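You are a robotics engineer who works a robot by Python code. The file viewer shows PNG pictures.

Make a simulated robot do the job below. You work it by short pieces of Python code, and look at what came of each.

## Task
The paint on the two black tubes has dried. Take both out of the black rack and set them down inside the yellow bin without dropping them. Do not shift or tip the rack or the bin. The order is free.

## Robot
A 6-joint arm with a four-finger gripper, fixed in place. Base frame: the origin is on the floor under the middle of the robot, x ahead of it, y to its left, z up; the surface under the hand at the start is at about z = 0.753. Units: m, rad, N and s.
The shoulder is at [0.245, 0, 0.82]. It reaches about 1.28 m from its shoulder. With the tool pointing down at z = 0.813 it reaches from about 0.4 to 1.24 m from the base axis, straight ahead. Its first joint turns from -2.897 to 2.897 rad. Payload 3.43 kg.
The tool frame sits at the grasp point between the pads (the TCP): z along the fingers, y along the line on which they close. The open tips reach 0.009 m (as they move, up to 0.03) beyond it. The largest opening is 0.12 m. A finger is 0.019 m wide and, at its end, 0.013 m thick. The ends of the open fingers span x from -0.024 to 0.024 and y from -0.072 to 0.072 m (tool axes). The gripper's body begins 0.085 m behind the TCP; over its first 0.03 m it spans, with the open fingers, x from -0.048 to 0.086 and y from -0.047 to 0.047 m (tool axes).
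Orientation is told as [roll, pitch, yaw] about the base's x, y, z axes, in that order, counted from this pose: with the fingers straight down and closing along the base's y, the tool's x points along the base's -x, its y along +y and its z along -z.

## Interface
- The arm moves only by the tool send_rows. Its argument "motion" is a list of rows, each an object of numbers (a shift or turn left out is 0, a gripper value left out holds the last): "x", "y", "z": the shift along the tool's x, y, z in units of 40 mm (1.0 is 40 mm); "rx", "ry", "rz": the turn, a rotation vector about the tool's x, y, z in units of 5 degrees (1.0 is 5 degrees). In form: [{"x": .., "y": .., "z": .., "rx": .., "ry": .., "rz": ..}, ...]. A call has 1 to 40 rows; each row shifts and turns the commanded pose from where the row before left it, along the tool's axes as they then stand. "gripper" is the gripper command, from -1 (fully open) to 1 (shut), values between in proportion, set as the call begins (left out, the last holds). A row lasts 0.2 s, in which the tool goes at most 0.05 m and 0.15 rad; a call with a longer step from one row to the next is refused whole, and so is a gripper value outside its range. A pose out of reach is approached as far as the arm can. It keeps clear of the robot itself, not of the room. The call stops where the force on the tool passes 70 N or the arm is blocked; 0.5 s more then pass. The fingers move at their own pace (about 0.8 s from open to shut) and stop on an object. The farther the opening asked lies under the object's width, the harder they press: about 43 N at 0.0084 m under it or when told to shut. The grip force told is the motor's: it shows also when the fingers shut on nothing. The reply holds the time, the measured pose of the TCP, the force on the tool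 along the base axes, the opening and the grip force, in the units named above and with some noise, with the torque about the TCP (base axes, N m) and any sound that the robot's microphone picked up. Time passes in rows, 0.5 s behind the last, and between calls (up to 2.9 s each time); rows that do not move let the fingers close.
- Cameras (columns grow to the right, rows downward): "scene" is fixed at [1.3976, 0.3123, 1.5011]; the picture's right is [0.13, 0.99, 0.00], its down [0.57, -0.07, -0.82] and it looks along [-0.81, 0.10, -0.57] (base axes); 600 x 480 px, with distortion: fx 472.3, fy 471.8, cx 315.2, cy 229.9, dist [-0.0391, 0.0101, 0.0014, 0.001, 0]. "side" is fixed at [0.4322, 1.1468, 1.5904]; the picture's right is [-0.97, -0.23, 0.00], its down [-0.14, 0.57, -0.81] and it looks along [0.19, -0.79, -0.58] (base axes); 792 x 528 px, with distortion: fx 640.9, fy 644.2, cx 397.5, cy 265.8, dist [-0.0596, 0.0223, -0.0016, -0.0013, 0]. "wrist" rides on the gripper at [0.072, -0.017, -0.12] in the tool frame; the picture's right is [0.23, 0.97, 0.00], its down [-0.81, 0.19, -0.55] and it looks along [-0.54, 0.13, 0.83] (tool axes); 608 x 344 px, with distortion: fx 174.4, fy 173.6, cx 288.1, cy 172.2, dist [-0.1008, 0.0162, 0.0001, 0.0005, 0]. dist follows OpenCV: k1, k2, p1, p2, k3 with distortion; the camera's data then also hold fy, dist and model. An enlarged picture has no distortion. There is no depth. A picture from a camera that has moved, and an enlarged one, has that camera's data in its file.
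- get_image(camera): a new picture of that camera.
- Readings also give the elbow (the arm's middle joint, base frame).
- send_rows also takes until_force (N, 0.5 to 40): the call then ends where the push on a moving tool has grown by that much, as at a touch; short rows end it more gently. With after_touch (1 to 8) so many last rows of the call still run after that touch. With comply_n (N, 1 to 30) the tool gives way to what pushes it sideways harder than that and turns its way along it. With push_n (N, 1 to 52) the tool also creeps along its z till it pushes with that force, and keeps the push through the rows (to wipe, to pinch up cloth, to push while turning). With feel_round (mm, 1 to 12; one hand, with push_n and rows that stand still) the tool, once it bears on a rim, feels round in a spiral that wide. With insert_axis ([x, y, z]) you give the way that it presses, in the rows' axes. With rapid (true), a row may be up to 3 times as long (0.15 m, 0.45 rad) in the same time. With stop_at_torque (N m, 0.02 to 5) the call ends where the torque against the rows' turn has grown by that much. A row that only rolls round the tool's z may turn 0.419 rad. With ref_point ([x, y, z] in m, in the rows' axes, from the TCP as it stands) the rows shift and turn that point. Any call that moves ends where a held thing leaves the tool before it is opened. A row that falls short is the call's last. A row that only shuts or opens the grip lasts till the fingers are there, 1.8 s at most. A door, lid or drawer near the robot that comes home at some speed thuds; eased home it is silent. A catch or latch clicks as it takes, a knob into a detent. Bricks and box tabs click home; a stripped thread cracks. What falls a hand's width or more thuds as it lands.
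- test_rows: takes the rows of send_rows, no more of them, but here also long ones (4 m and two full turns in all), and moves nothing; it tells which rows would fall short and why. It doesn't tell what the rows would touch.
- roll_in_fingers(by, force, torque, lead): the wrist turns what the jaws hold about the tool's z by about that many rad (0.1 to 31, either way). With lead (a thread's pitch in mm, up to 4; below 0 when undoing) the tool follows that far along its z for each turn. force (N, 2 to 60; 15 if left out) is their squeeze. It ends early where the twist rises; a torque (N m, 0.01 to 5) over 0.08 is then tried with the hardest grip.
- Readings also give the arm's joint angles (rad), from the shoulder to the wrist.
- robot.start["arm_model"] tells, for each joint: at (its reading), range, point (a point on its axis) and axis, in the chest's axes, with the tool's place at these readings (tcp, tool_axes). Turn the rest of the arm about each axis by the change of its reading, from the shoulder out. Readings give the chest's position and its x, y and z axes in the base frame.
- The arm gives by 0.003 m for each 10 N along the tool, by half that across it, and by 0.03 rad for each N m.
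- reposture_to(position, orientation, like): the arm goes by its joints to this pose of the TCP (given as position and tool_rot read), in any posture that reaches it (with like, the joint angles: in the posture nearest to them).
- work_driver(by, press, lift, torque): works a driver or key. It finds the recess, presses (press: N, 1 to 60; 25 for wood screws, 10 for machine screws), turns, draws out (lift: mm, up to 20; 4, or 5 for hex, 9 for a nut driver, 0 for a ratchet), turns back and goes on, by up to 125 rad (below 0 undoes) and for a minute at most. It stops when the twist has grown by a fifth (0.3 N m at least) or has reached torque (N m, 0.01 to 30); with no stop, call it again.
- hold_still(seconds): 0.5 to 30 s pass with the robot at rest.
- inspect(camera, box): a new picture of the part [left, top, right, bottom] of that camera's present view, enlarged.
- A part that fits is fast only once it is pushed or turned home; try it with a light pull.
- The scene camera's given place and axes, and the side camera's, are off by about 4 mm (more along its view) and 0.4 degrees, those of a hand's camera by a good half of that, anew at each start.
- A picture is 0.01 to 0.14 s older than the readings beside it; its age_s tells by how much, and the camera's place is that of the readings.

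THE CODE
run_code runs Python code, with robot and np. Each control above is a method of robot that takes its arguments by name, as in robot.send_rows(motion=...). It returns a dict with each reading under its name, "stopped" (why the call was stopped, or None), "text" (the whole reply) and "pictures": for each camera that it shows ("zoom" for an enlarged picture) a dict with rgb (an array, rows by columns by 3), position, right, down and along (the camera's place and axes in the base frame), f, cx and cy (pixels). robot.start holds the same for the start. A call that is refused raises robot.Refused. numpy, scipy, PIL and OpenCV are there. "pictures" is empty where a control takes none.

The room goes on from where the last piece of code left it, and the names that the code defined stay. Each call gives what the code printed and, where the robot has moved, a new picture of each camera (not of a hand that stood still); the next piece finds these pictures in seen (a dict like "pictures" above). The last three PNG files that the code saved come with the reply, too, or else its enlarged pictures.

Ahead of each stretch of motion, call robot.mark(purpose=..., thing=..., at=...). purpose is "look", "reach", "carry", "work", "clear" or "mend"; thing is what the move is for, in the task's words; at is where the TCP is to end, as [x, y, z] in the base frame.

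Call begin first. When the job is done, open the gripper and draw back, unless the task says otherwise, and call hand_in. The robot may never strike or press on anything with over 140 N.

Request:
begin()

```text
The code runs in /workdir/runs/start0.
time: 0.0
position: [0.4145, 0.1355, 1.2028]
tool_rot: [0.002, -0.001, 0.001]
wrist_force: [-0.1, -0.5, 0.4]
torque: [-0.01, -0.01, 0.0]
grip_width: 0.1195
grip_force: 0.0
joint angles: [-0.733, -0.6, 0.0, 1.049, -0.007, 1.557, 0.733]
elbow: [0.036, -0.1868, 1.2315]
chest position: [0.2558, 0.0007, 0.8157]
chest axes: [[0.9999, 0.0004, -0.0132], [-0.0004, 1.0, 0.0], [0.0132, 0.0, 0.9999]]
at 0 s; pictures: scene, wrist, side
```

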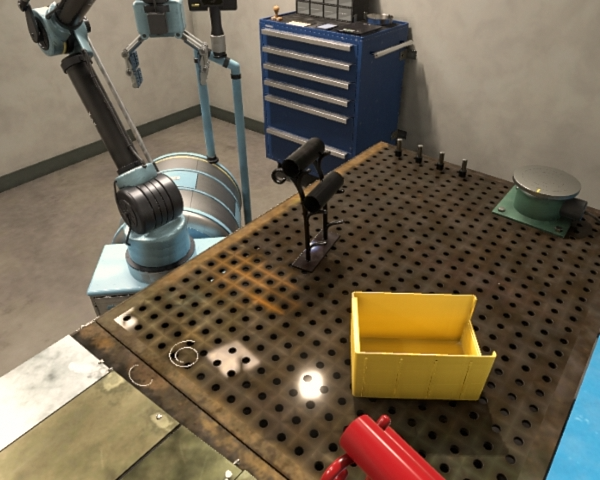

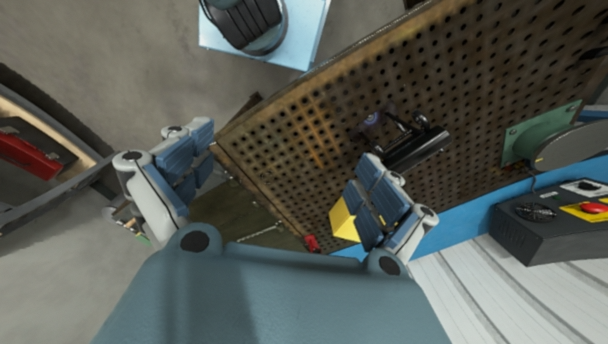

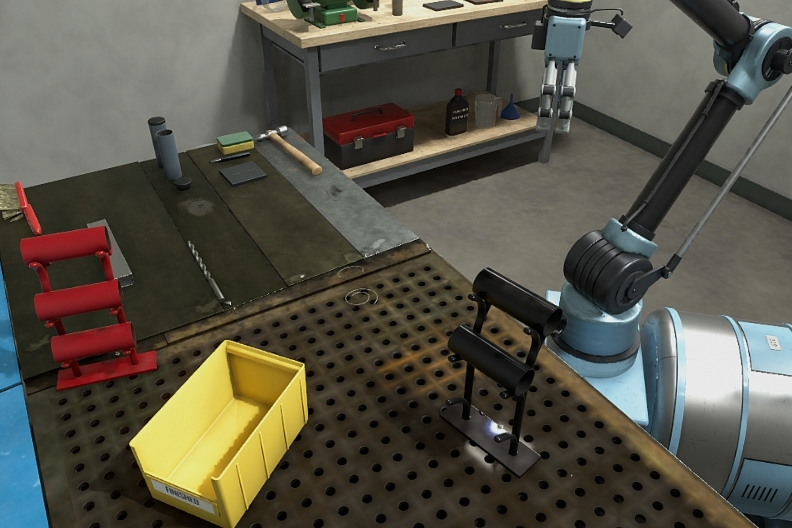

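```python
print(robot.start.keys())
print(robot.start['arm_model'])
for k,v in robot.start['pictures'].items():
    print(k,{a:(b if a!='rgb' else b.shape) for a,b in v.items()})
z1=robot.inspect(camera='side',box=[420,250,600,490])
z2=robot.inspect(camera='scene',box=[255,125,375,285])
for z in (z1,z2):
    print({a:(b if a!='rgb' else b.shape) for a,b in z['pictures']['zoom'].items()})
```

```text
dict_keys(['stopped', 'text', 'time', 'position', 'tool_rot', 'wrist_force', 'torque', 'grip_width', 'grip_force', 'joint angles', 'elbow', 'chest position', 'chest axes', 'pictures', 'arm_model'])
{'at': [-0.73304, -0.5997, 0.0, 1.04912, -0.00716, 1.55736, 0.73234], 'range': [[-2.86234, 2.86234], [-0.90757, 1.46608], [0.0, 0.0], [0.48869, 2.9147], [-2.86234, 2.86234], [-2.00713, 2.00713], [-3.00197, 3.00197]], 'point': [[-0.0087, 0.0, -0.1566], [-0.0108, 0.0, 0.0034], [-0.0752, -0.0564, 0.1259], [-0.2252, -0.1881, 0.4119], [0.0565, 0.0682, 0.6358], [0.1308, 0.1351, 0.6367], [0.1327, 0.1353, 0.5718]], 'axis': [[0.0132, 0.0, -0.9999], [0.0, 0.0, 0.0], [0.0, 0.0, 0.0], [0.0, 0.0, 0.0], [0.7431, 0.6691, 0.0098], [-0.6689, 0.7432, -0.0159], [0.0279, 0.0037, -0.9996]], 'slides': [False, False, False, False, False, False, False], 'tcp': [0.1376, 0.136, 0.3938], 'tool_axes': [[-0.9996, -0.0006, -0.0279], [-0.0007, 1.0, 0.0037], [0.0279, 0.0037, -0.9996]]}
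scene {'position': array([1.3976, 0.3123, 1.5011]), 'right': array([0.127 , 0.9919, 0.    ]), 'down': array([ 0.5676, -0.0727, -0.8201]), 'along': array([-0.8134,  0.1042, -0.5723]), 'f': 472.3, 'cx': 315.2, 'cy': 229.9, 'fy': 471.8, 'dist': array([-0.0391,  0.0101,  0.0014,  0.001 ,  0.    ]), 'model': 'radial', 'age_s': 0.031, 'rgb': (480, 600, 3)}
wrist {'position': array([0.3438, 0.1181, 1.3227]), 'right': array([-0.2313,  0.9729,  0.0028]), 'down': array([0.81  , 0.191 , 0.5546]), 'along': array([ 0.539 ,  0.1305, -0.8322]), 'f': 174.4, 'cx': 288.1, 'cy': 172.2, 'fy': 173.6, 'dist': array([-1.008e-01,  1.620e-02,  1.000e-04,  5.000e-04,  0.000e+00]), 'model': 'radial', 'age_s': 0.025, 'rgb': (344, 608, 3)}
side {'position': array([0.4322, 1.1468, 1.5904]), 'right': array([-0.9724, -0.2335,  0.    ]), 'down': array([-0.1357,  0.5652, -0.8137]), 'along': array([ 0.19  , -0.7912, -0.5812]), 'f': 640.9, 'cx': 397.5, 'cy': 265.8, 'fy': 644.2, 'dist': array([-0.0596,  0.0223, -0.0016, -0.0013,  0.    ]), 'model': 'radial', 'age_s': 0.033, 'rgb': (528, 792, 3)}
{'position': array([0.4322, 1.1468, 1.5904]), 'right': array([-0.9724, -0.2335,  0.    ]), 'down': array([-0.1357,  0.5652, -0.8137]), 'along': array([ 0.19  , -0.7912, -0.5812]), 'f': 1385.2, 'cx': 149.4, 'cy': 33.9, 'age_s': 0.033, 'rgb': (524, 792, 3)}
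{'position': array([1.3976, 0.3123, 1.5011]), 'right': array([0.127 , 0.9919, 0.    ]), 'down': array([ 0.5676, -0.0727, -0.8201]), 'along': array([-0.8134,  0.1042, -0.5723]), 'f': 1407.8, 'cx': 300.5, 'cy': 314.1, 'age_s': 0.031, 'rgb': (479, 600, 3)}
at 0 s; pictures: 002_zoom.png, 003_zoom.png
```

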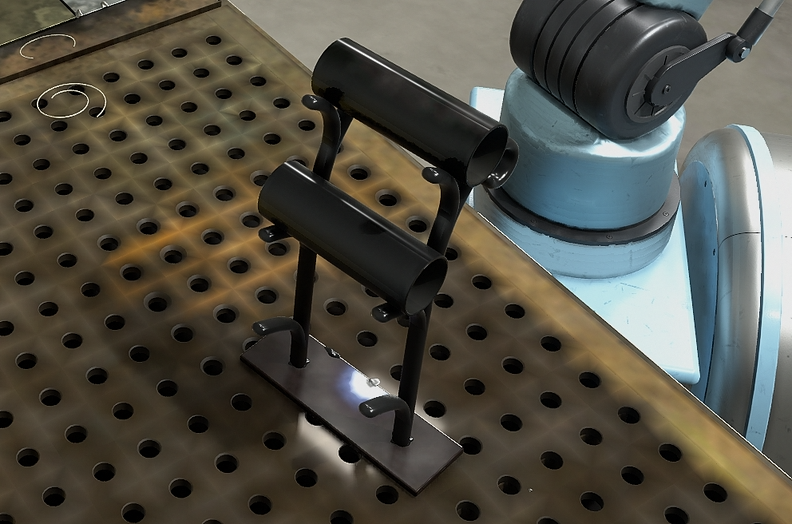

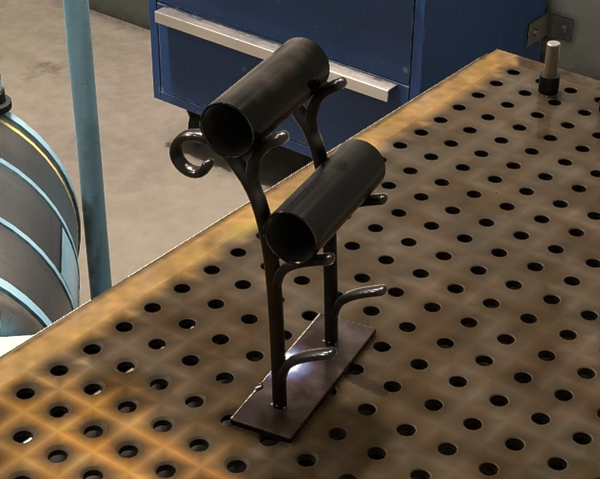

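```python
from PIL import Image
import cv2
def save(p,name,gamma=0.6,sc=1):
    a=(255*(p['rgb']/255.)**gamma).astype(np.uint8)
    im=Image.fromarray(a)
    if sc!=1: im=im.resize((int(im.width*sc),int(im.height*sc)),Image.BICUBIC)
    im.save(name)
zs=robot.inspect(camera='side',box=[425,260,585,405])['pictures']['zoom']
zc=robot.inspect(camera='scene',box=[260,130,365,220])['pictures']['zoom']
for z in (zs,zc):
    print({a:(b if a!='rgb' else b.shape) for a,b in z.items()})
save(zs,'a.png',sc=1.5);save(zc,'b.png',sc=2)
```

```text
{'position': array([0.4322, 1.1468, 1.5904]), 'right': array([-0.9724, -0.2335,  0.    ]), 'down': array([-0.1357,  0.5652, -0.8137]), 'along': array([ 0.19  , -0.7912, -0.5812]), 'f': 2305.0, 'cx': 6.0, 'cy': 20.6, 'age_s': 0.033, 'rgb': (524, 792, 3)}
{'position': array([1.3976, 0.3123, 1.5011]), 'right': array([0.127 , 0.9919, 0.    ]), 'down': array([ 0.5676, -0.0727, -0.8201]), 'along': array([-0.8134,  0.1042, -0.5723]), 'f': 2500.5, 'cx': 314.3, 'cy': 531.3, 'age_s': 0.031, 'rgb': (479, 600, 3)}
at 0 s; pictures: a.png, b.png
```

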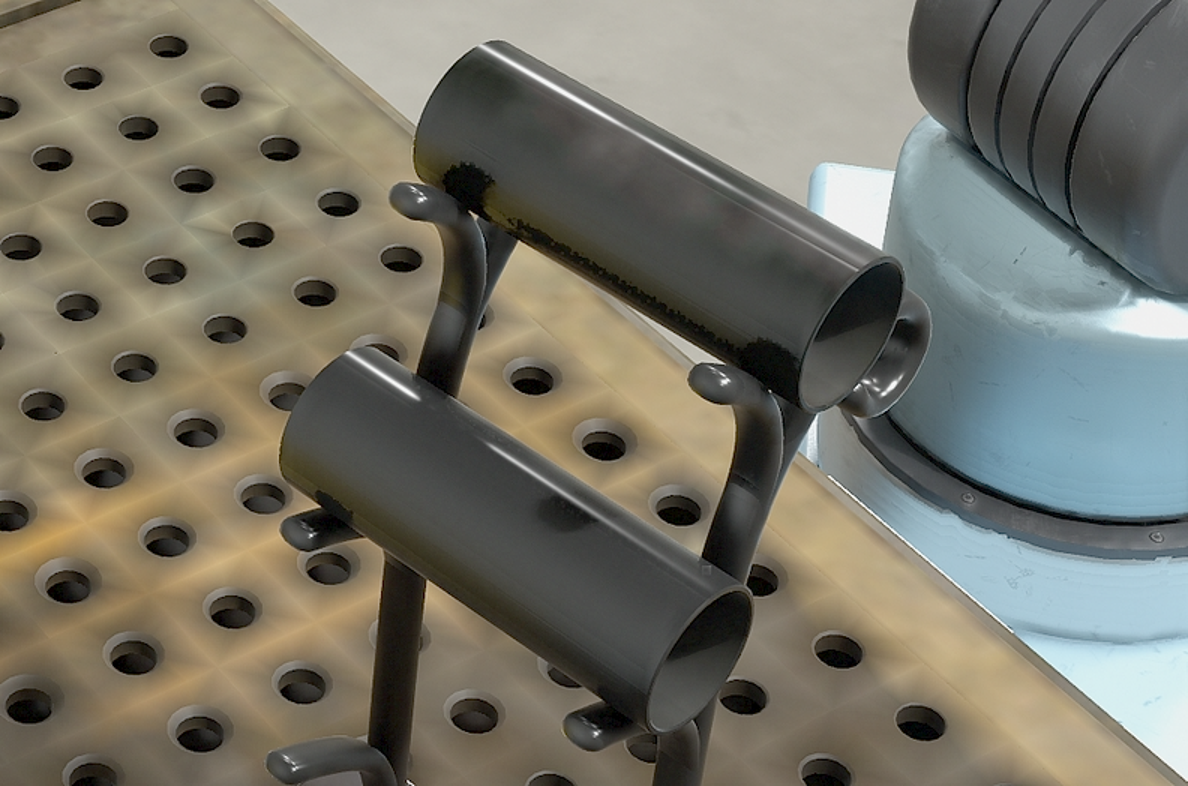

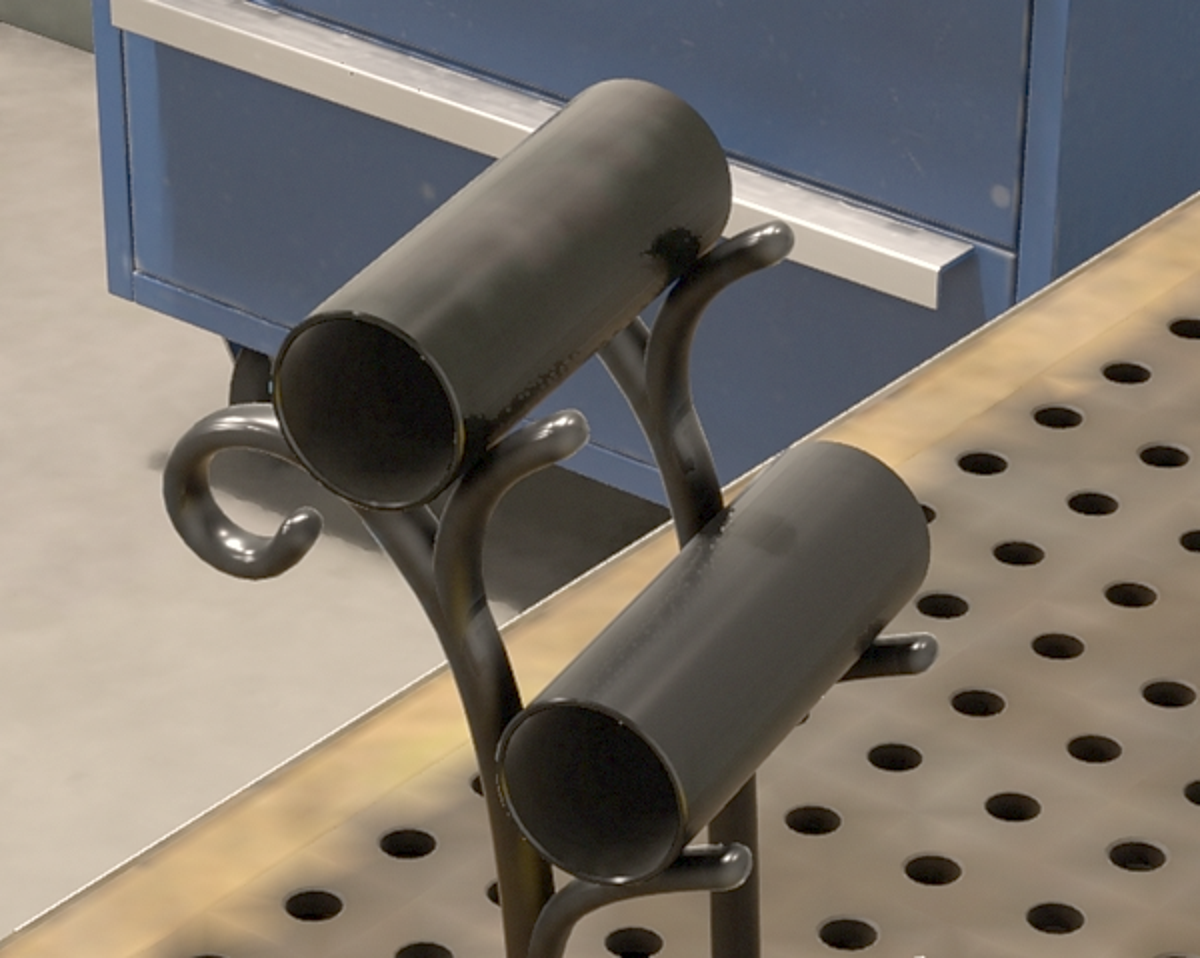

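```python
from scipy.optimize import least_squares
from scipy.spatial.transform import Rotation as Rot
def proj(p,X):
    X=np.atleast_2d(X)-p['position']
    x=X@p['right']/(X@p['along']); y=X@p['down']/(X@p['along'])
    if 'dist' in p:
        k1,k2,p1,p2,k3=p['dist']; r2=x*x+y*y; k=1+k1*r2+k2*r2**2+k3*r2**3
        x,y=x*k+2*p1*x*y+p2*(r2+2*x*x), y*k+p1*(r2+2*y*y)+2*p2*x*y
    return np.c_[p['f']*x+p['cx'],p.get('fy',p['f'])*y+p['cy']]
def ray(p,uv):
    if 'dist' in p:
        K=np.array([[p['f'],0,p['cx']],[0,p['fy'],p['cy']],[0,0,1.]])
        x,y=cv2.undistortPointsIter(np.array([[uv]],float),K,np.array(p['dist']),None,None,(3,100,1e-9))[0,0]
    else:
        x=(uv[0]-p['cx'])/p['f'];y=(uv[1]-p['cy'])/p['f']
    d=p['along']+x*p['right']+y*p['down'];return d/np.linalg.norm(d)
def tri(*obs):
    A=np.zeros((3,3));b=np.zeros(3)
    for p,uv in obs:
        d=ray(p,uv);M=np.eye(3)-np.outer(d,d);A+=M;b+=M@p['position']
    X=np.linalg.solve(A,b)
    e=[np.linalg.norm(np.cross(X-p['position'],ray(p,uv))) for p,uv in obs]
    return X,e
def onz(p,uv,z):
    d=ray(p,uv);return p['position']+d*(z-p['position'][2])/d[2]
def us(uv,s): return (np.array(uv,float)+.5)/s-.5
np.set_printoptions(precision=4,suppress=True)
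for n,a,b in [('topA tip',(408,200),(568,430)),('topB tip',(708,381),(773,241)),('midA tip',(300,532),(731,866)),('midB tip',(584,728),(918,653))]:
    print(n,*tri((zs,us(a,1.5)),(zc,us(b,2))))
Z1=z1['pictures']['zoom'];Z2=z2['pictures']['zoom']
for n,a,b in [('plate1',(241,355),(291,437)),('plate2',(416,491),(376,329)),('plate3',(463,447),(320,313)),('postA',(298,364),(279,405)),('postB',(401,441),(330,345))]:
    print(n,*tri((Z1,a),(Z2,b)))
def circ(c,ax,r,n=360):
    u=np.cross(ax,[0,0,1.]);u/=np.linalg.norm(u);v=np.cross(ax,u)
    t=np.linspace(0,2*np.pi,n+1)[:,None]
    return c+r*(np.cos(t)*u+np.sin(t)*v)
def dpoly(P,q):
    a=P[:-1];b=P[1:];d=b-a;t=np.clip(((q-a)*d).sum(1)/(d*d).sum(1),0,1)
    return np.min(np.linalg.norm(a+t[:,None]*d-q,axis=1))
def unpack(x):
    c=x[:3];ax=np.array([np.cos(x[3])*np.cos(x[6]),np.sin(x[3])*np.cos(x[6]),np.sin(x[6])]);return c,ax,x[4],x[5]
def cylres(x,obs):
    c,ax,L,r=unpack(x);R=[]
    for p,s,A,B,S in obs:
        for pts,sg in((A,-1),(B,1)):
            P=proj(p,circ(c+sg*ax*L/2,ax,r))
            R+=[dpoly(P,us(q,s))/p['f']*np.linalg.norm(c-p['position'])*1000 for q in pts]
        for q in S:
            d=ray(p,us(q,s));n=np.cross(d,ax);n/=np.linalg.norm(n)
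            R.append((abs((c-p['position'])@n)-r)*1000)
    return np.array(R)
obsU=[(zs,1.5,[(495,41),(470,48),(440,78),(420,118),(414,150),(420,178)],[(890,257),(903,275),(899,310),(880,355),(850,393),(815,411),(800,395),(803,360),(825,312),(860,272)],[(510,44),(885,253),(520,240),(700,350)]),
(zc,2,[(273,385),(290,335),(340,312),(400,330),(445,375),(464,435),(445,487),(395,509),(335,492),(290,445)],[(610,80),(660,87),(700,120),(725,160),(731,200),(722,238)],[(320,308),(590,88),(520,420),(640,315)])]
obsL=[(zs,1.5,[(365,346),(335,358),(305,388),(285,428),(280,460),(288,483)],[(738,584),(752,605),(747,640),(725,685),(695,718),(662,733),(646,715),(650,685),(675,635),(705,600)],[(460,403),(700,555),(430,580),(600,698)]),
(zc,2,[(497,770),(515,720),(565,699),(625,717),(668,762),(687,820),(668,866),(620,884),(560,868),(515,822)],[(825,441),(870,453),(905,483),(925,520),(930,555),(920,590)],[(550,685),(780,462),(750,778),(860,658)])]
fits={}
for n,o,z in(('U',obsU,1.0),('L',obsL,.92)):
    r=least_squares(cylres,[.55,.39,z,2.3,.15,.025,0],args=(o,),x_scale=[.01,.01,.01,.1,.01,.01,.1])
    fits[n]=r.x;print(n,r.x,np.sqrt(np.mean(r.fun**2)))
zb1=robot.inspect(camera='side',box=[110,325,330,528])['pictures']['zoom']
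zb2=robot.inspect(camera='scene',box=[335,275,510,415])['pictures']['zoom']
save(zb1,'a.png',1,1.5);save(zb2,'b.png',1,2)
```

```text
topA tip [0.4962 0.4175 1.0216] [np.float64(0.0035610506614855504), np.float64(0.0035610506614856085)]
topB tip [0.4133 0.4721 1.0213] [np.float64(0.003311247197515965), np.float64(0.003311247197516129)]
midA tip [0.515  0.4496 0.9259] [np.float64(0.0034443961227604634), np.float64(0.0034443961227604344)]
midB tip [0.4315 0.5044 0.926 ] [np.float64(0.003228085623190313), np.float64(0.003228085623190155)]
plate1 [0.5309 0.419  0.7669] [np.float64(0.004551179182865624), np.float64(0.004551179182865652)]
plate2 [0.3894 0.5125 0.766 ] [np.float64(0.0037985732841141684), np.float64(0.0037985732841140695)]
plate3 [0.3592 0.4662 0.7662] [np.float64(0.004259525967021337), np.float64(0.004259525967021383)]
postA [0.4866 0.4147 0.7646] [np.float64(0.005198720448099323), np.float64(0.005198720448099259)]
postB [0.4034 0.4688 0.7624] [np.float64(0.00383297136503282), np.float64(0.003832971365033072)]
U [ 0.4386  0.4113  1.0261  2.5985  0.1384  0.0223 -0.0608] 3.190986042721576
L [ 0.4634  0.4542  0.9471  2.5866  0.1374  0.0224 -0.0623] 3.321157210471138
at 0 s; pictures: a.png, b.png
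```

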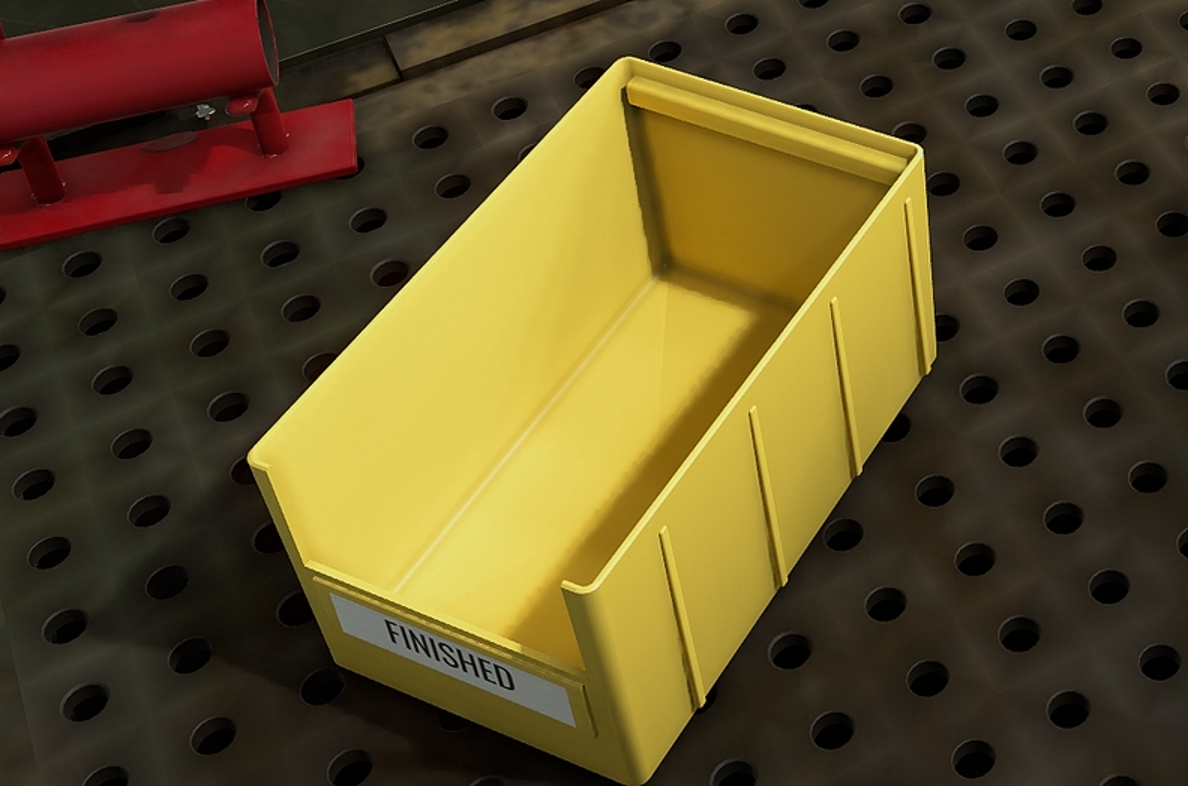

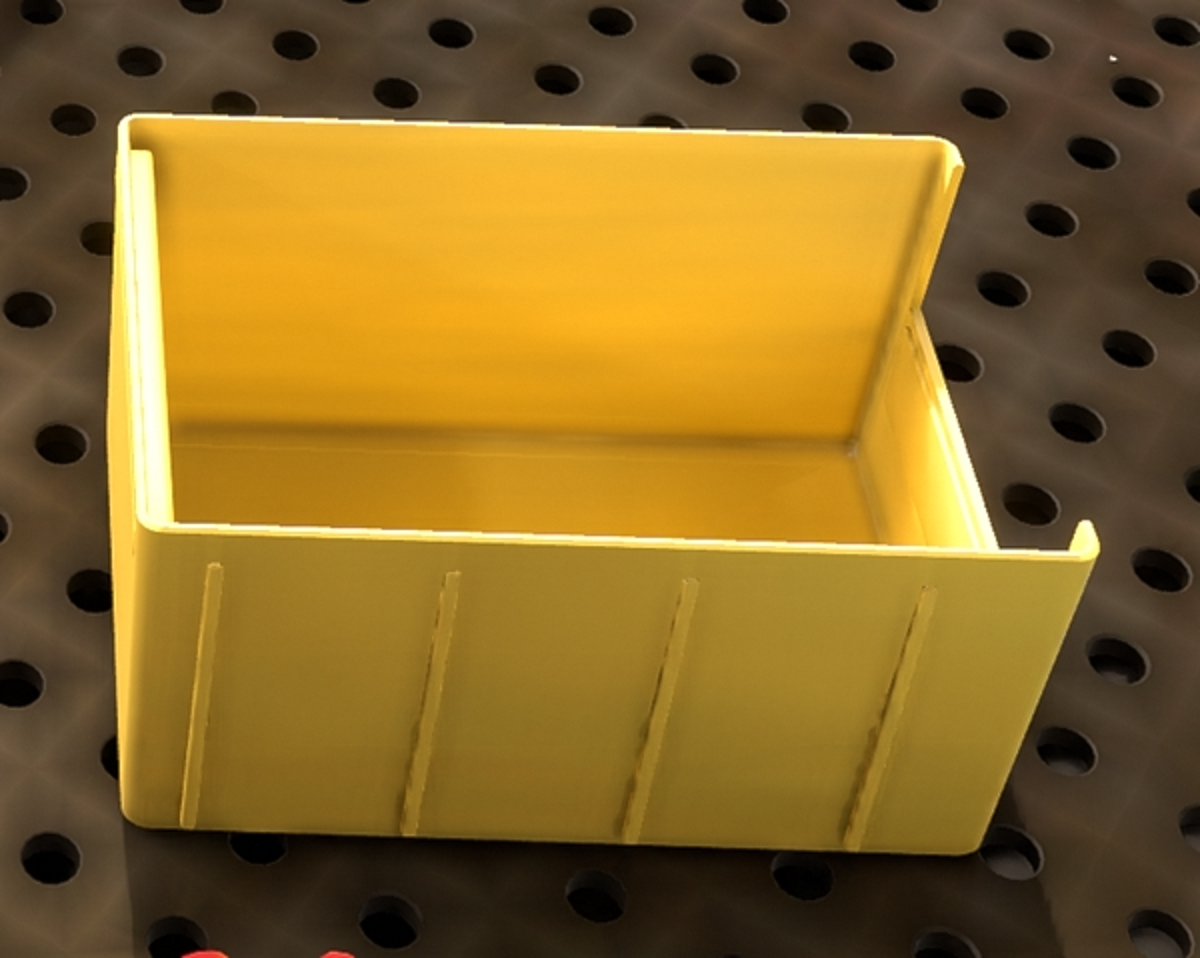

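```python
binpts=[('b_back_far',(624,57),(145,528)),('b_back_near',(921,147),(123,117)),('b_front_near',(589,590),(953,141)),('b_front_far',(249,459),(1095,555)),('lipnear',(563,582),(959,166)),('lipfar',(269,465),(1085,521))]
for n,a,b in binpts:
    print(n,*tri((zb1,us(a,1.5)),(zb2,us(b,2))))
zw=robot.inspect(camera='wrist',box=[330,90,470,180])['pictures']['zoom']
zg1=robot.inspect(camera='side',box=[480,0,660,145])['pictures']['zoom']
zg2=robot.inspect(camera='scene',box=[105,0,235,105])['pictures']['zoom']
save(zw,'a.png',.7,2);save(zg1,'b.png',1,1.5);save(zg2,'c.png',1,2)
```

```text
b_back_far [0.887  0.4489 0.8836] [np.float64(0.003599747214758358), np.float64(0.0035997472147585538)]
b_back_near [0.7425 0.4717 0.885 ] [np.float64(0.003951491660490353), np.float64(0.003951491660490483)]
b_front_near [0.7785 0.7013 0.8836] [np.float64(0.002491063627928566), np.float64(0.002491063627928458)]
b_front_far [0.9229 0.6779 0.8824] [np.float64(0.0032970978301431054), np.float64(0.0032970978301433158)]
lipnear [0.7885 0.6996 0.8832] [np.float64(0.003147591734673965), np.float64(0.0031475917346739583)]
lipfar [0.9135 0.6794 0.8836] [np.float64(0.003333951241280285), np.float64(0.0033339512412802045)]
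at 0 s; pictures: a.png, b.png, c.png
```

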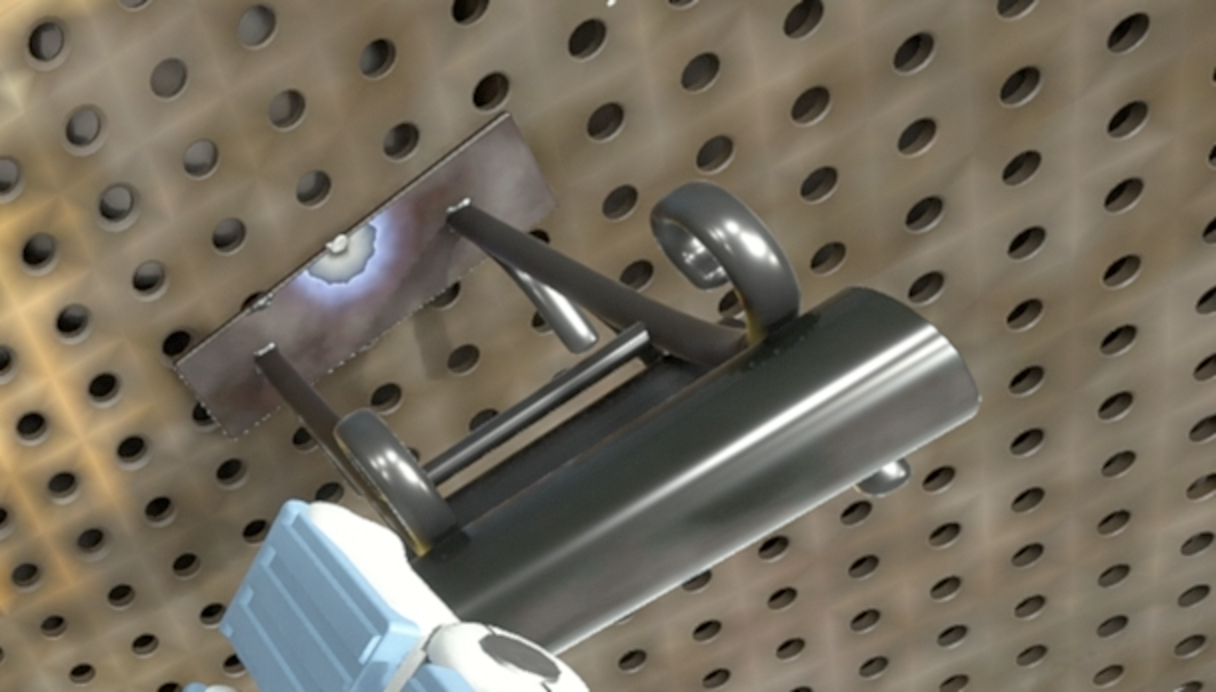

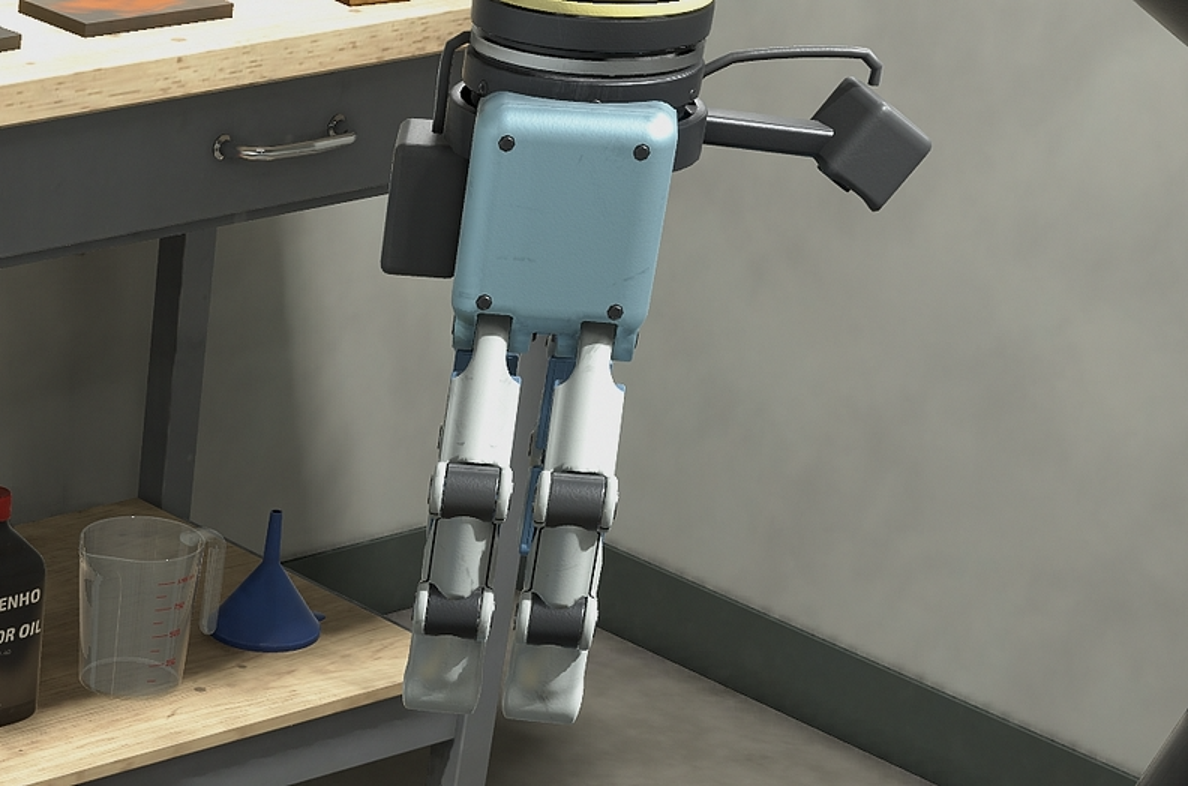

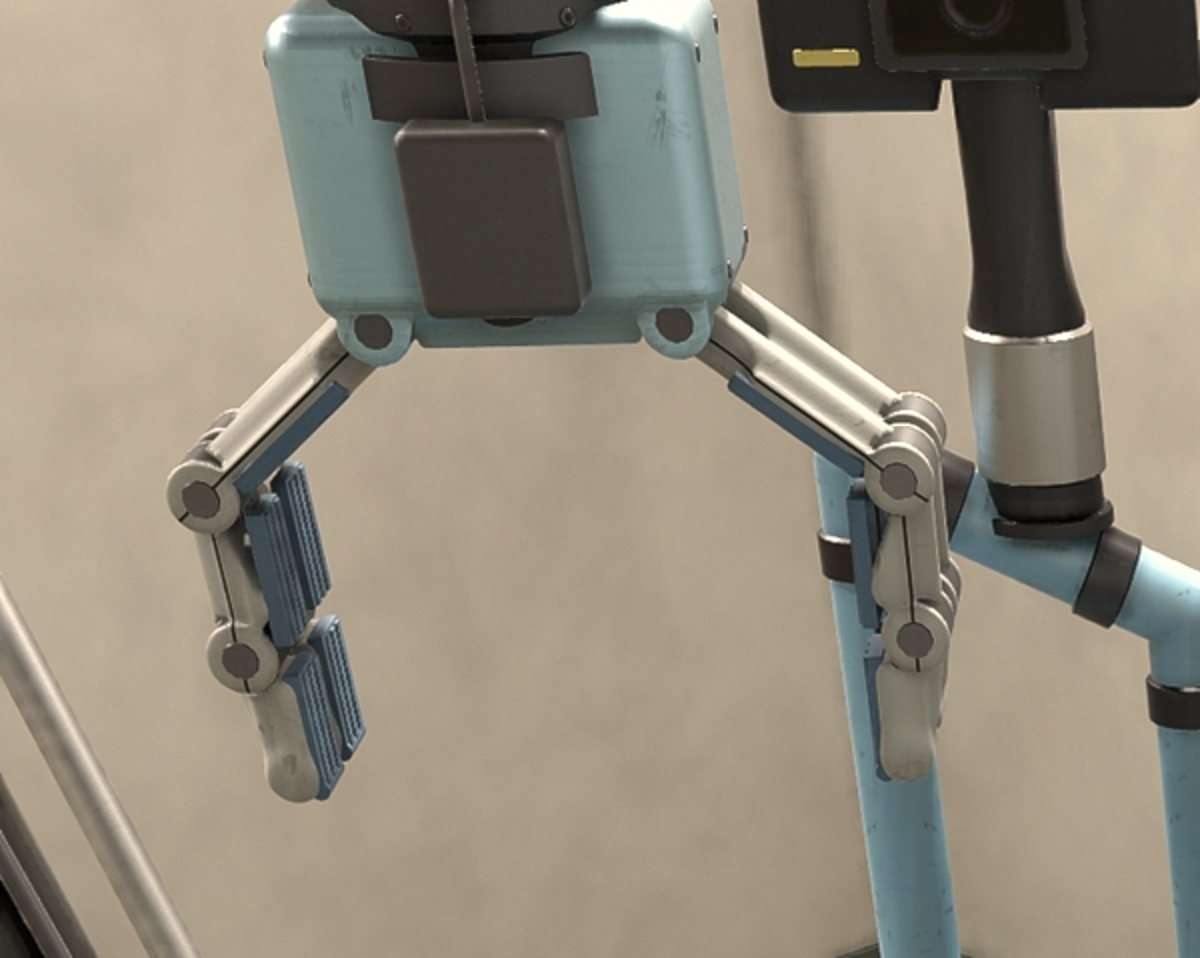

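```python
cams0={k:robot.start['pictures'][k] for k in ('side','scene','wrist')}
def corr(p,d):
    q=dict(p);B=np.array([p['right'],p['down'],p['along']]).T
    q['position']=p['position']+B@d[:3];B2=B@Rot.from_rotvec(d[3:]).as_matrix()
    q['right'],q['down'],q['along']=B2.T
    return q
S,C,W=0,1,2
pts={
'topA':[(S,zs,us((408,200),1.5)),(C,zc,us((568,430),2))],
'topB':[(S,zs,us((708,381),1.5)),(C,zc,us((773,241),2)),(W,zw,us((886,473),2))],
'midA':[(S,zs,us((300,532),1.5)),(C,zc,us((731,866),2))],
'midB':[(S,zs,us((584,728),1.5)),(C,zc,us((918,653),2))],
'pl1':[(S,Z1,(241,355)),(C,Z2,(291,437)),(W,zw,us((230,438),2))],
'pl2':[(S,Z1,(416,491)),(C,Z2,(376,329)),(W,zw,us((555,207),2))],
'pl3':[(S,Z1,(463,447)),(C,Z2,(320,313)),(W,zw,us((509,115),2))],
'pl4':[(C,Z2,(231,419)),(W,zw,us((177,368),2))],
'sc1':[(S,zg1,us((506,143),1.5)),(C,zg2,us((697,53),2))],
'sc2':[(S,zg1,us((642,152),1.5)),(C,zg2,us((716,22),2))],
'sc3':[(S,zg1,us((484,302),1.5)),(C,zg2,us((730,270),2))],
'sc4':[(S,zg1,us((615,312),1.5)),(C,zg2,us((745,235),2))],
}
for n,a,b in binpts: pts[n]=[(S,zb1,us(a,1.5)),(C,zb2,us(b,2))]
for n,o in pts.items(): print(n,*tri(*[(p,uv) for _,p,uv in o]))
for q in [(373,330),(674,324),(200,497),(899,481),(240,660),(915,638),(325,799),(884,780)]:
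    d=ray(zg2,us(q,2));print(q,zg2['position']+d*(0.4145+.024-zg2['position'][0])/d[0])
# holes
def holes(p,thr=0.55,amin=20):
    g=cv2.cvtColor(p['rgb'],cv2.COLOR_RGB2GRAY).astype(np.float32)
    bg=cv2.medianBlur(g.astype(np.uint8),41).astype(np.float32)
    m=(cv2.GaussianBlur(g,(0,0),.8)<thr*bg).astype(np.uint8)
    n,l,st,ce=cv2.connectedComponentsWithStats(m)
    return [ce[i] for i in range(1,n) if amin<st[i,4]<900 and st[i,4]>.65*st[i,2]*st[i,3]]
def ortho(p,z,x0=.25,x1=1.05,y0=.15,y1=.85,s=1400):
    xs,ys=np.meshgrid(np.arange(x0,x1,1/s),np.arange(y1,y0,-1/s))
    uv=proj(p,np.c_[xs.ravel(),ys.ravel(),np.full(xs.size,z)]).astype(np.float32)
    return cv2.remap(p['rgb'],uv[:,0].reshape(xs.shape),uv[:,1].reshape(xs.shape),cv2.INTER_CUBIC)
for k,n in zip(('side','scene','wrist'),'abc'):
    save({'rgb':ortho(cams0[k],.753)},n+'.png',.7)
```

```text
topA [0.4962 0.4175 1.0216] [np.float64(0.0035610506614855504), np.float64(0.0035610506614856085)]
topB [0.4134 0.4696 1.0187] [np.float64(0.0029528426717886796), np.float64(0.005074781377309062), np.float64(0.0035679303683550092)]
midA [0.515  0.4496 0.9259] [np.float64(0.0034443961227604634), np.float64(0.0034443961227604344)]
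midB [0.4315 0.5044 0.926 ] [np.float64(0.003228085623190313), np.float64(0.003228085623190155)]
pl1 [0.5319 0.4148 0.7637] [np.float64(0.005265910849159027), np.float64(0.006536969431489386), np.float64(0.005770208156078327)]
pl2 [0.3902 0.5095 0.7631] [np.float64(0.003954039597101189), np.float64(0.005613616366980652), np.float64(0.004663831983908718)]
pl3 [0.3599 0.464  0.7642] [np.float64(0.004328510786819303), np.float64(0.005277956407394891), np.float64(0.0035940334676803193)]
pl4 [0.5024 0.3668 0.77  ] [np.float64(0.0031579379490812016), np.float64(0.0031579379490812953)]
sc1 [0.4323 0.1869 1.3468] [np.float64(0.004014962458423386), np.float64(0.00401496245842358)]
sc2 [0.397  0.1873 1.347 ] [np.float64(0.0042472309570645555), np.float64(0.0042472309570645034)]
sc3 [0.4321 0.1871 1.3048] [np.float64(0.003990104370256405), np.float64(0.003990104370256593)]
sc4 [0.3972 0.1869 1.3047] [np.float64(0.004160434356589439), np.float64(0.004160434356589446)]
b_back_far [0.887  0.4489 0.8836] [np.float64(0.003599747214758358), np.float64(0.0035997472147585538)]
b_back_near [0.7425 0.4717 0.885 ] [np.float64(0.003951491660490353), np.float64(0.003951491660490483)]
b_front_near [0.7785 0.7013 0.8836] [np.float64(0.002491063627928566), np.float64(0.002491063627928458)]
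b_front_far [0.9229 0.6779 0.8824] [np.float64(0.0032970978301431054), np.float64(0.0032970978301433158)]
lipnear [0.7885 0.6996 0.8832] [np.float64(0.003147591734673965), np.float64(0.0031475917346739583)]
lipfar [0.9135 0.6794 0.8836] [np.float64(0.003333951241280285), np.float64(0.0033339512412802045)]
(373, 330) [0.4385 0.1117 1.3   ]
(674, 324) [0.4385 0.1736 1.2995]
(200, 497) [0.4385 0.0691 1.2675]
(899, 481) [0.4385 0.216  1.2661]
(240, 660) [0.4385 0.0697 1.233 ]
(915, 638) [0.4385 0.215  1.2325]
(325, 799) [0.4385 0.0813 1.2019]
(884, 780) [0.4385 0.2039 1.2012]
at 0 s; pictures: a.png, b.png, c.png
```

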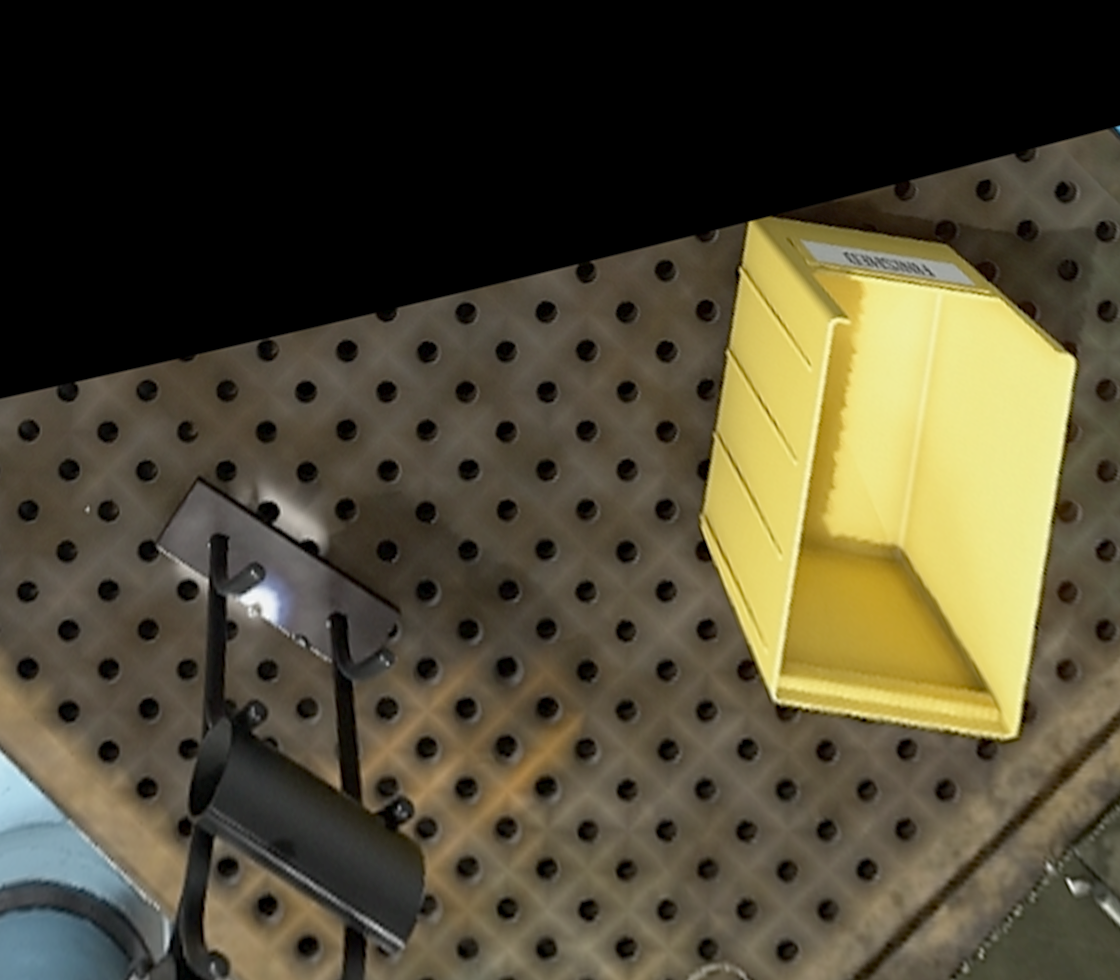

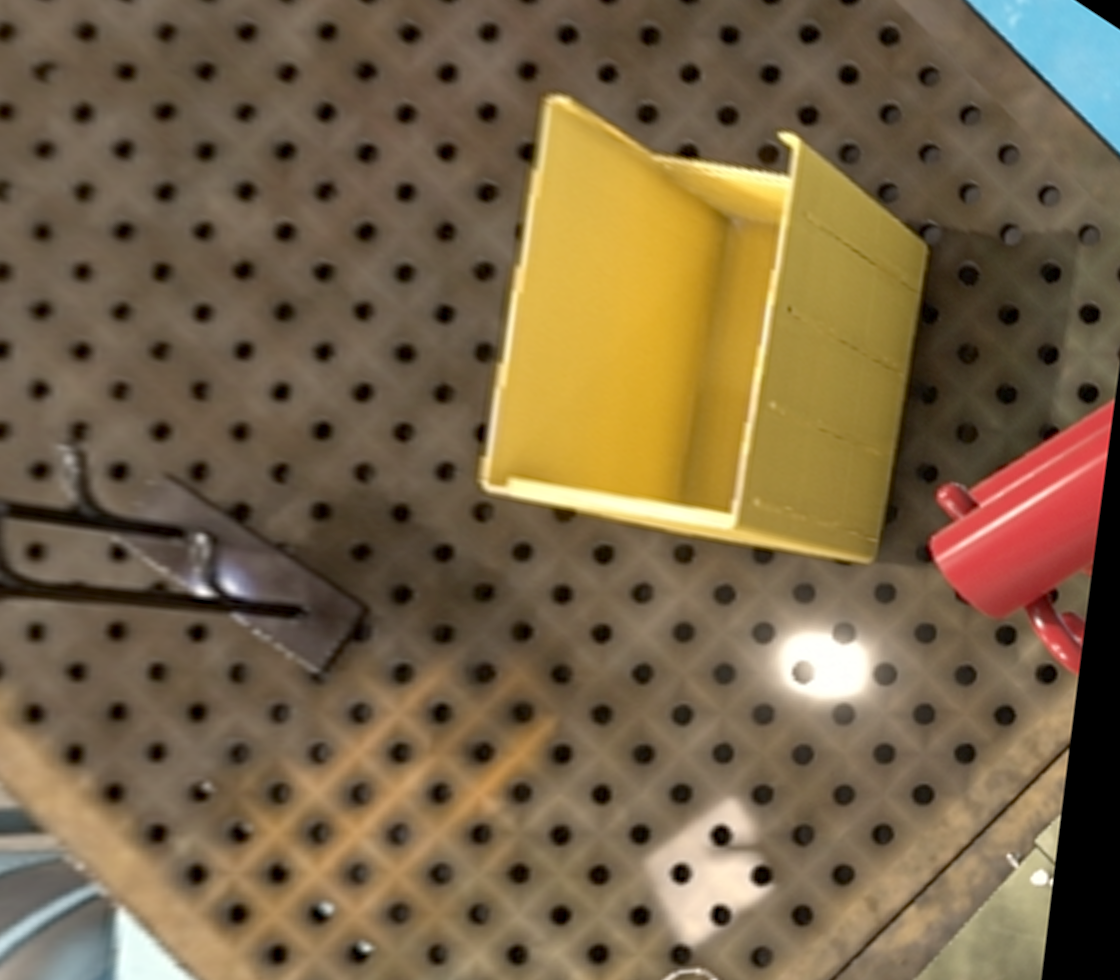

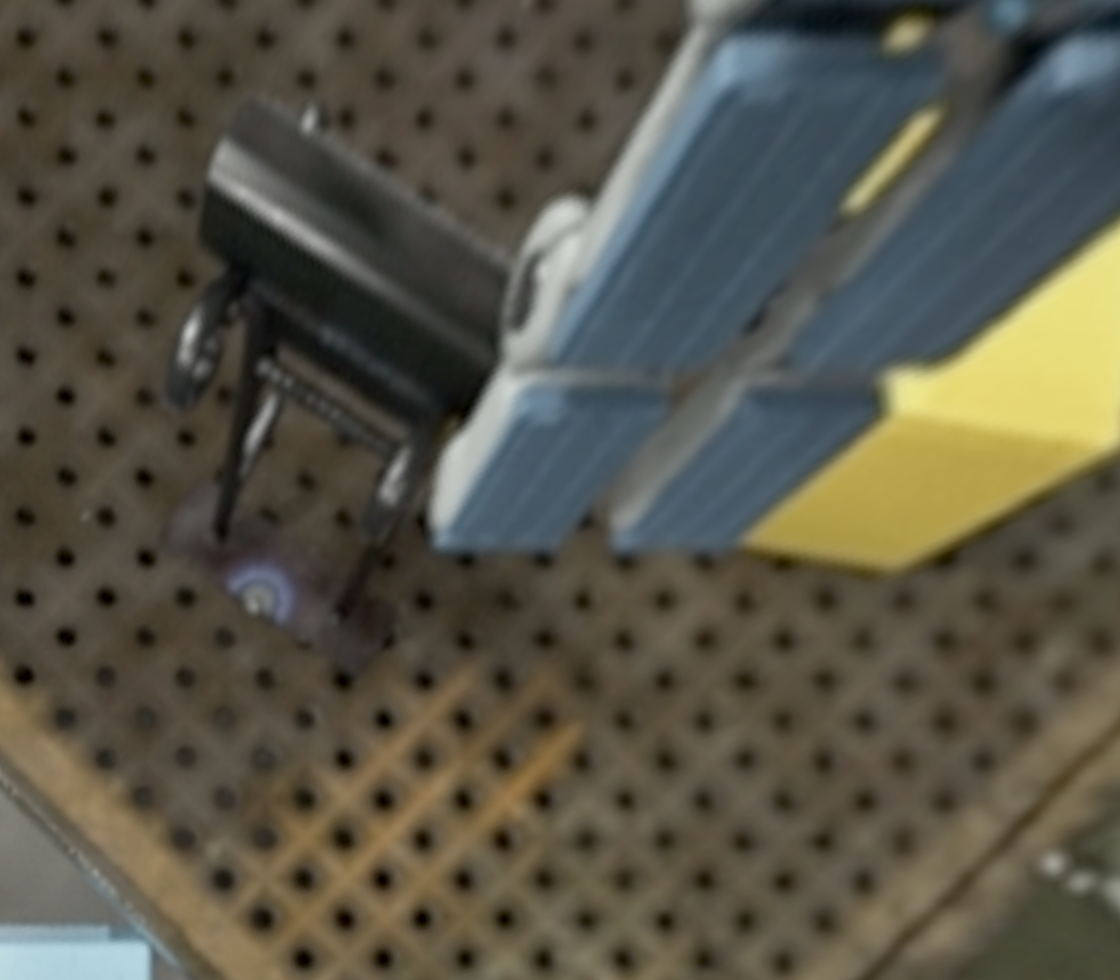

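```python
T0=np.array(robot.start['position'])
def o2p(k,q,x0=.25,y1=.85,s=1400): return proj(cams0[k],[x0+q[0]/s,y1-q[1]/s,.753])[0]
tab={'h1':{'side':(548,709),'scene':(523,713),'wrist':(544,719)},
'h2':{'side':(28,669),'wrist':(24,677)},
'h3':{'side':(228,868),'scene':(197,873),'wrist':(222,878)},
'h4':{'side':(828,910),'scene':(802,915),'wrist':(824,920)},
'h5':{'side':(947,790),'scene':(924,794),'wrist':(942,800)},
'h6':{'side':(668,590),'scene':(643,593),'wrist':(662,600)},
'h7':{'side':(68,391),'scene':(39,391),'wrist':(65,396)},
'h8':{'side':(986,190),'scene':(969,194)},
}
P=dict(pts)
for n,o in tab.items(): P[n]=[({'side':0,'scene':1,'wrist':2}[k],cams0[k],o2p(k,q)) for k,q in o.items()]
names=list(P)
X0=np.array([tri(*[(p,uv) for _,p,uv in P[n]])[0] for n in names])
def ba(x):
    d=x[:18].reshape(3,6);zt=x[18];X=dict(zip(names,x[19:].reshape(-1,3)));R=[]
    for i in range(3):
        k=.55 if i==2 else 1
        R+=list(d[i]/(np.array([.004,.004,.007,.006,.006,.006])*k))
    for n in names:
        for i,p,uv in P[n]:
            q=corr(p,d[i]);dep=(X[n]-q['position'])@q['along']
            R+=list((proj(q,X[n])[0]-uv)/p['f']*dep/.0008)
        if n[0]=='h': R.append((X[n][2]-zt)/.0003)
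    R.append((zt-.753)/.0015)
    R.append((np.mean([X['sc%d'%i][0] for i in (1,2,3,4)])-T0[0])/.0008)
    q=corr(zg2,d[1])
    def onx(u):
        r=ray(q,us(u,2));return q['position']+r*(T0[0]+.023-q['position'][0])/r[0]
    a,b=onx((325,799)),onx((884,780))
    R.append(((a[1]+b[1])/2-T0[1])/.0008);R.append(((a[2]+b[2])/2-(T0[2]-.009))/.0015)
    return np.array(R)
r=least_squares(ba,np.r_[np.zeros(18),.753,X0.ravel()])
D=r.x[:18].reshape(3,6);XX=dict(zip(names,r.x[19:].reshape(-1,3)))
print(D,r.x[18],np.sqrt(np.mean(r.fun**2)),r.fun[-4:])
for n in names: print(n,XX[n])
obsUw=(zw,2,[],[(865,288),(905,303),(945,340),(975,385),(978,410)],[(500,508),(720,368),(600,620),(850,486)])
for n,o in(('U',obsU+[obsUw]),('L',obsL)):
    oo=[(corr(e[0],D[i]),)+e[1:] for i,e in enumerate(o)]
    rr=least_squares(cylres,fits[n],args=(oo,),x_scale=[.01,.01,.01,.1,.01,.01,.1])
    fits[n]=rr.x;print(n,rr.x,np.sqrt(np.mean(rr.fun**2)))
```

```text
[[-0.0045  0.0006  0.0006  0.003   0.0073 -0.0044]
 [-0.0034  0.003  -0.0044 -0.004   0.0011 -0.008 ]
 [ 0.0004 -0.0007 -0.0004 -0.0007  0.0036 -0.0043]] 0.7539862251932931 0.5921187511894652 [ 0.6575 -0.2543  0.0931 -0.3535]
topA [0.496  0.412  1.0173]
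topB [0.4119 0.4671 1.017 ]
midA [0.5146 0.4446 0.9211]
midB [0.4308 0.4995 0.9211]
pl1 [0.5312 0.4132 0.7607]
pl2 [0.3888 0.5077 0.7602]
pl3 [0.3585 0.462  0.7611]
pl4 [0.5032 0.3681 0.7621]
sc1 [0.4322 0.1785 1.3443]
sc2 [0.3966 0.1787 1.3445]
sc3 [0.4318 0.1788 1.3019]
sc4 [0.3966 0.1784 1.3018]
b_back_far [0.8882 0.4451 0.8788]
b_back_near [0.7432 0.4676 0.8803]
b_front_near [0.7793 0.6989 0.8802]
b_front_far [0.924  0.6756 0.8788]
lipnear [0.7893 0.6972 0.8797]
lipfar [0.9146 0.6771 0.8801]
h1 [0.6369 0.3387 0.7539]
h2 [0.2653 0.3665 0.754 ]
h3 [0.4078 0.224  0.754 ]
h4 [0.8362 0.196  0.7541]
h5 [0.921  0.2822 0.754 ]
h6 [0.7216 0.4244 0.754 ]
h7 [0.2938 0.5663 0.7541]
h8 [0.9494 0.7108 0.7539]
U [ 0.4381  0.4058  1.021   2.6003  0.1392  0.0222 -0.043 ] 2.244222615774865
L [ 0.4633  0.4498  0.9422  2.597   0.1386  0.0223 -0.0481] 2.323279899362538
at 0 s; pictures: none, as the robot has not moved
```

```python
def overlay(p,ci,curves,name,sc=1.5,gamma=.6):
    a=(255*(p['rgb']/255.)**gamma).astype(np.uint8);a=cv2.resize(a,None,fx=sc,fy=sc,interpolation=cv2.INTER_CUBIC)
    q=corr(p,D[ci])
    for cu in curves:
        uv=(proj(q,cu)+.5)*sc-.5
        cv2.polylines(a,[np.round(uv*16).astype(np.int32)],False,(255,0,0),1,cv2.LINE_AA,4)
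    Image.fromarray(a).save(name)
def tubecurves(x):
    c,ax,L,r=unpack(x);return [circ(c+s*ax*L/2,ax,r) for s in(-1,1)]
cu=tubecurves(fits['U'])+tubecurves(fits['L'])
overlay(zs,0,cu,'a.png');overlay(zc,1,cu,'b.png',2);overlay(zw,2,cu,'c.png',2)
```

```text
at 0 s; pictures: a.png, b.png, c.png
```

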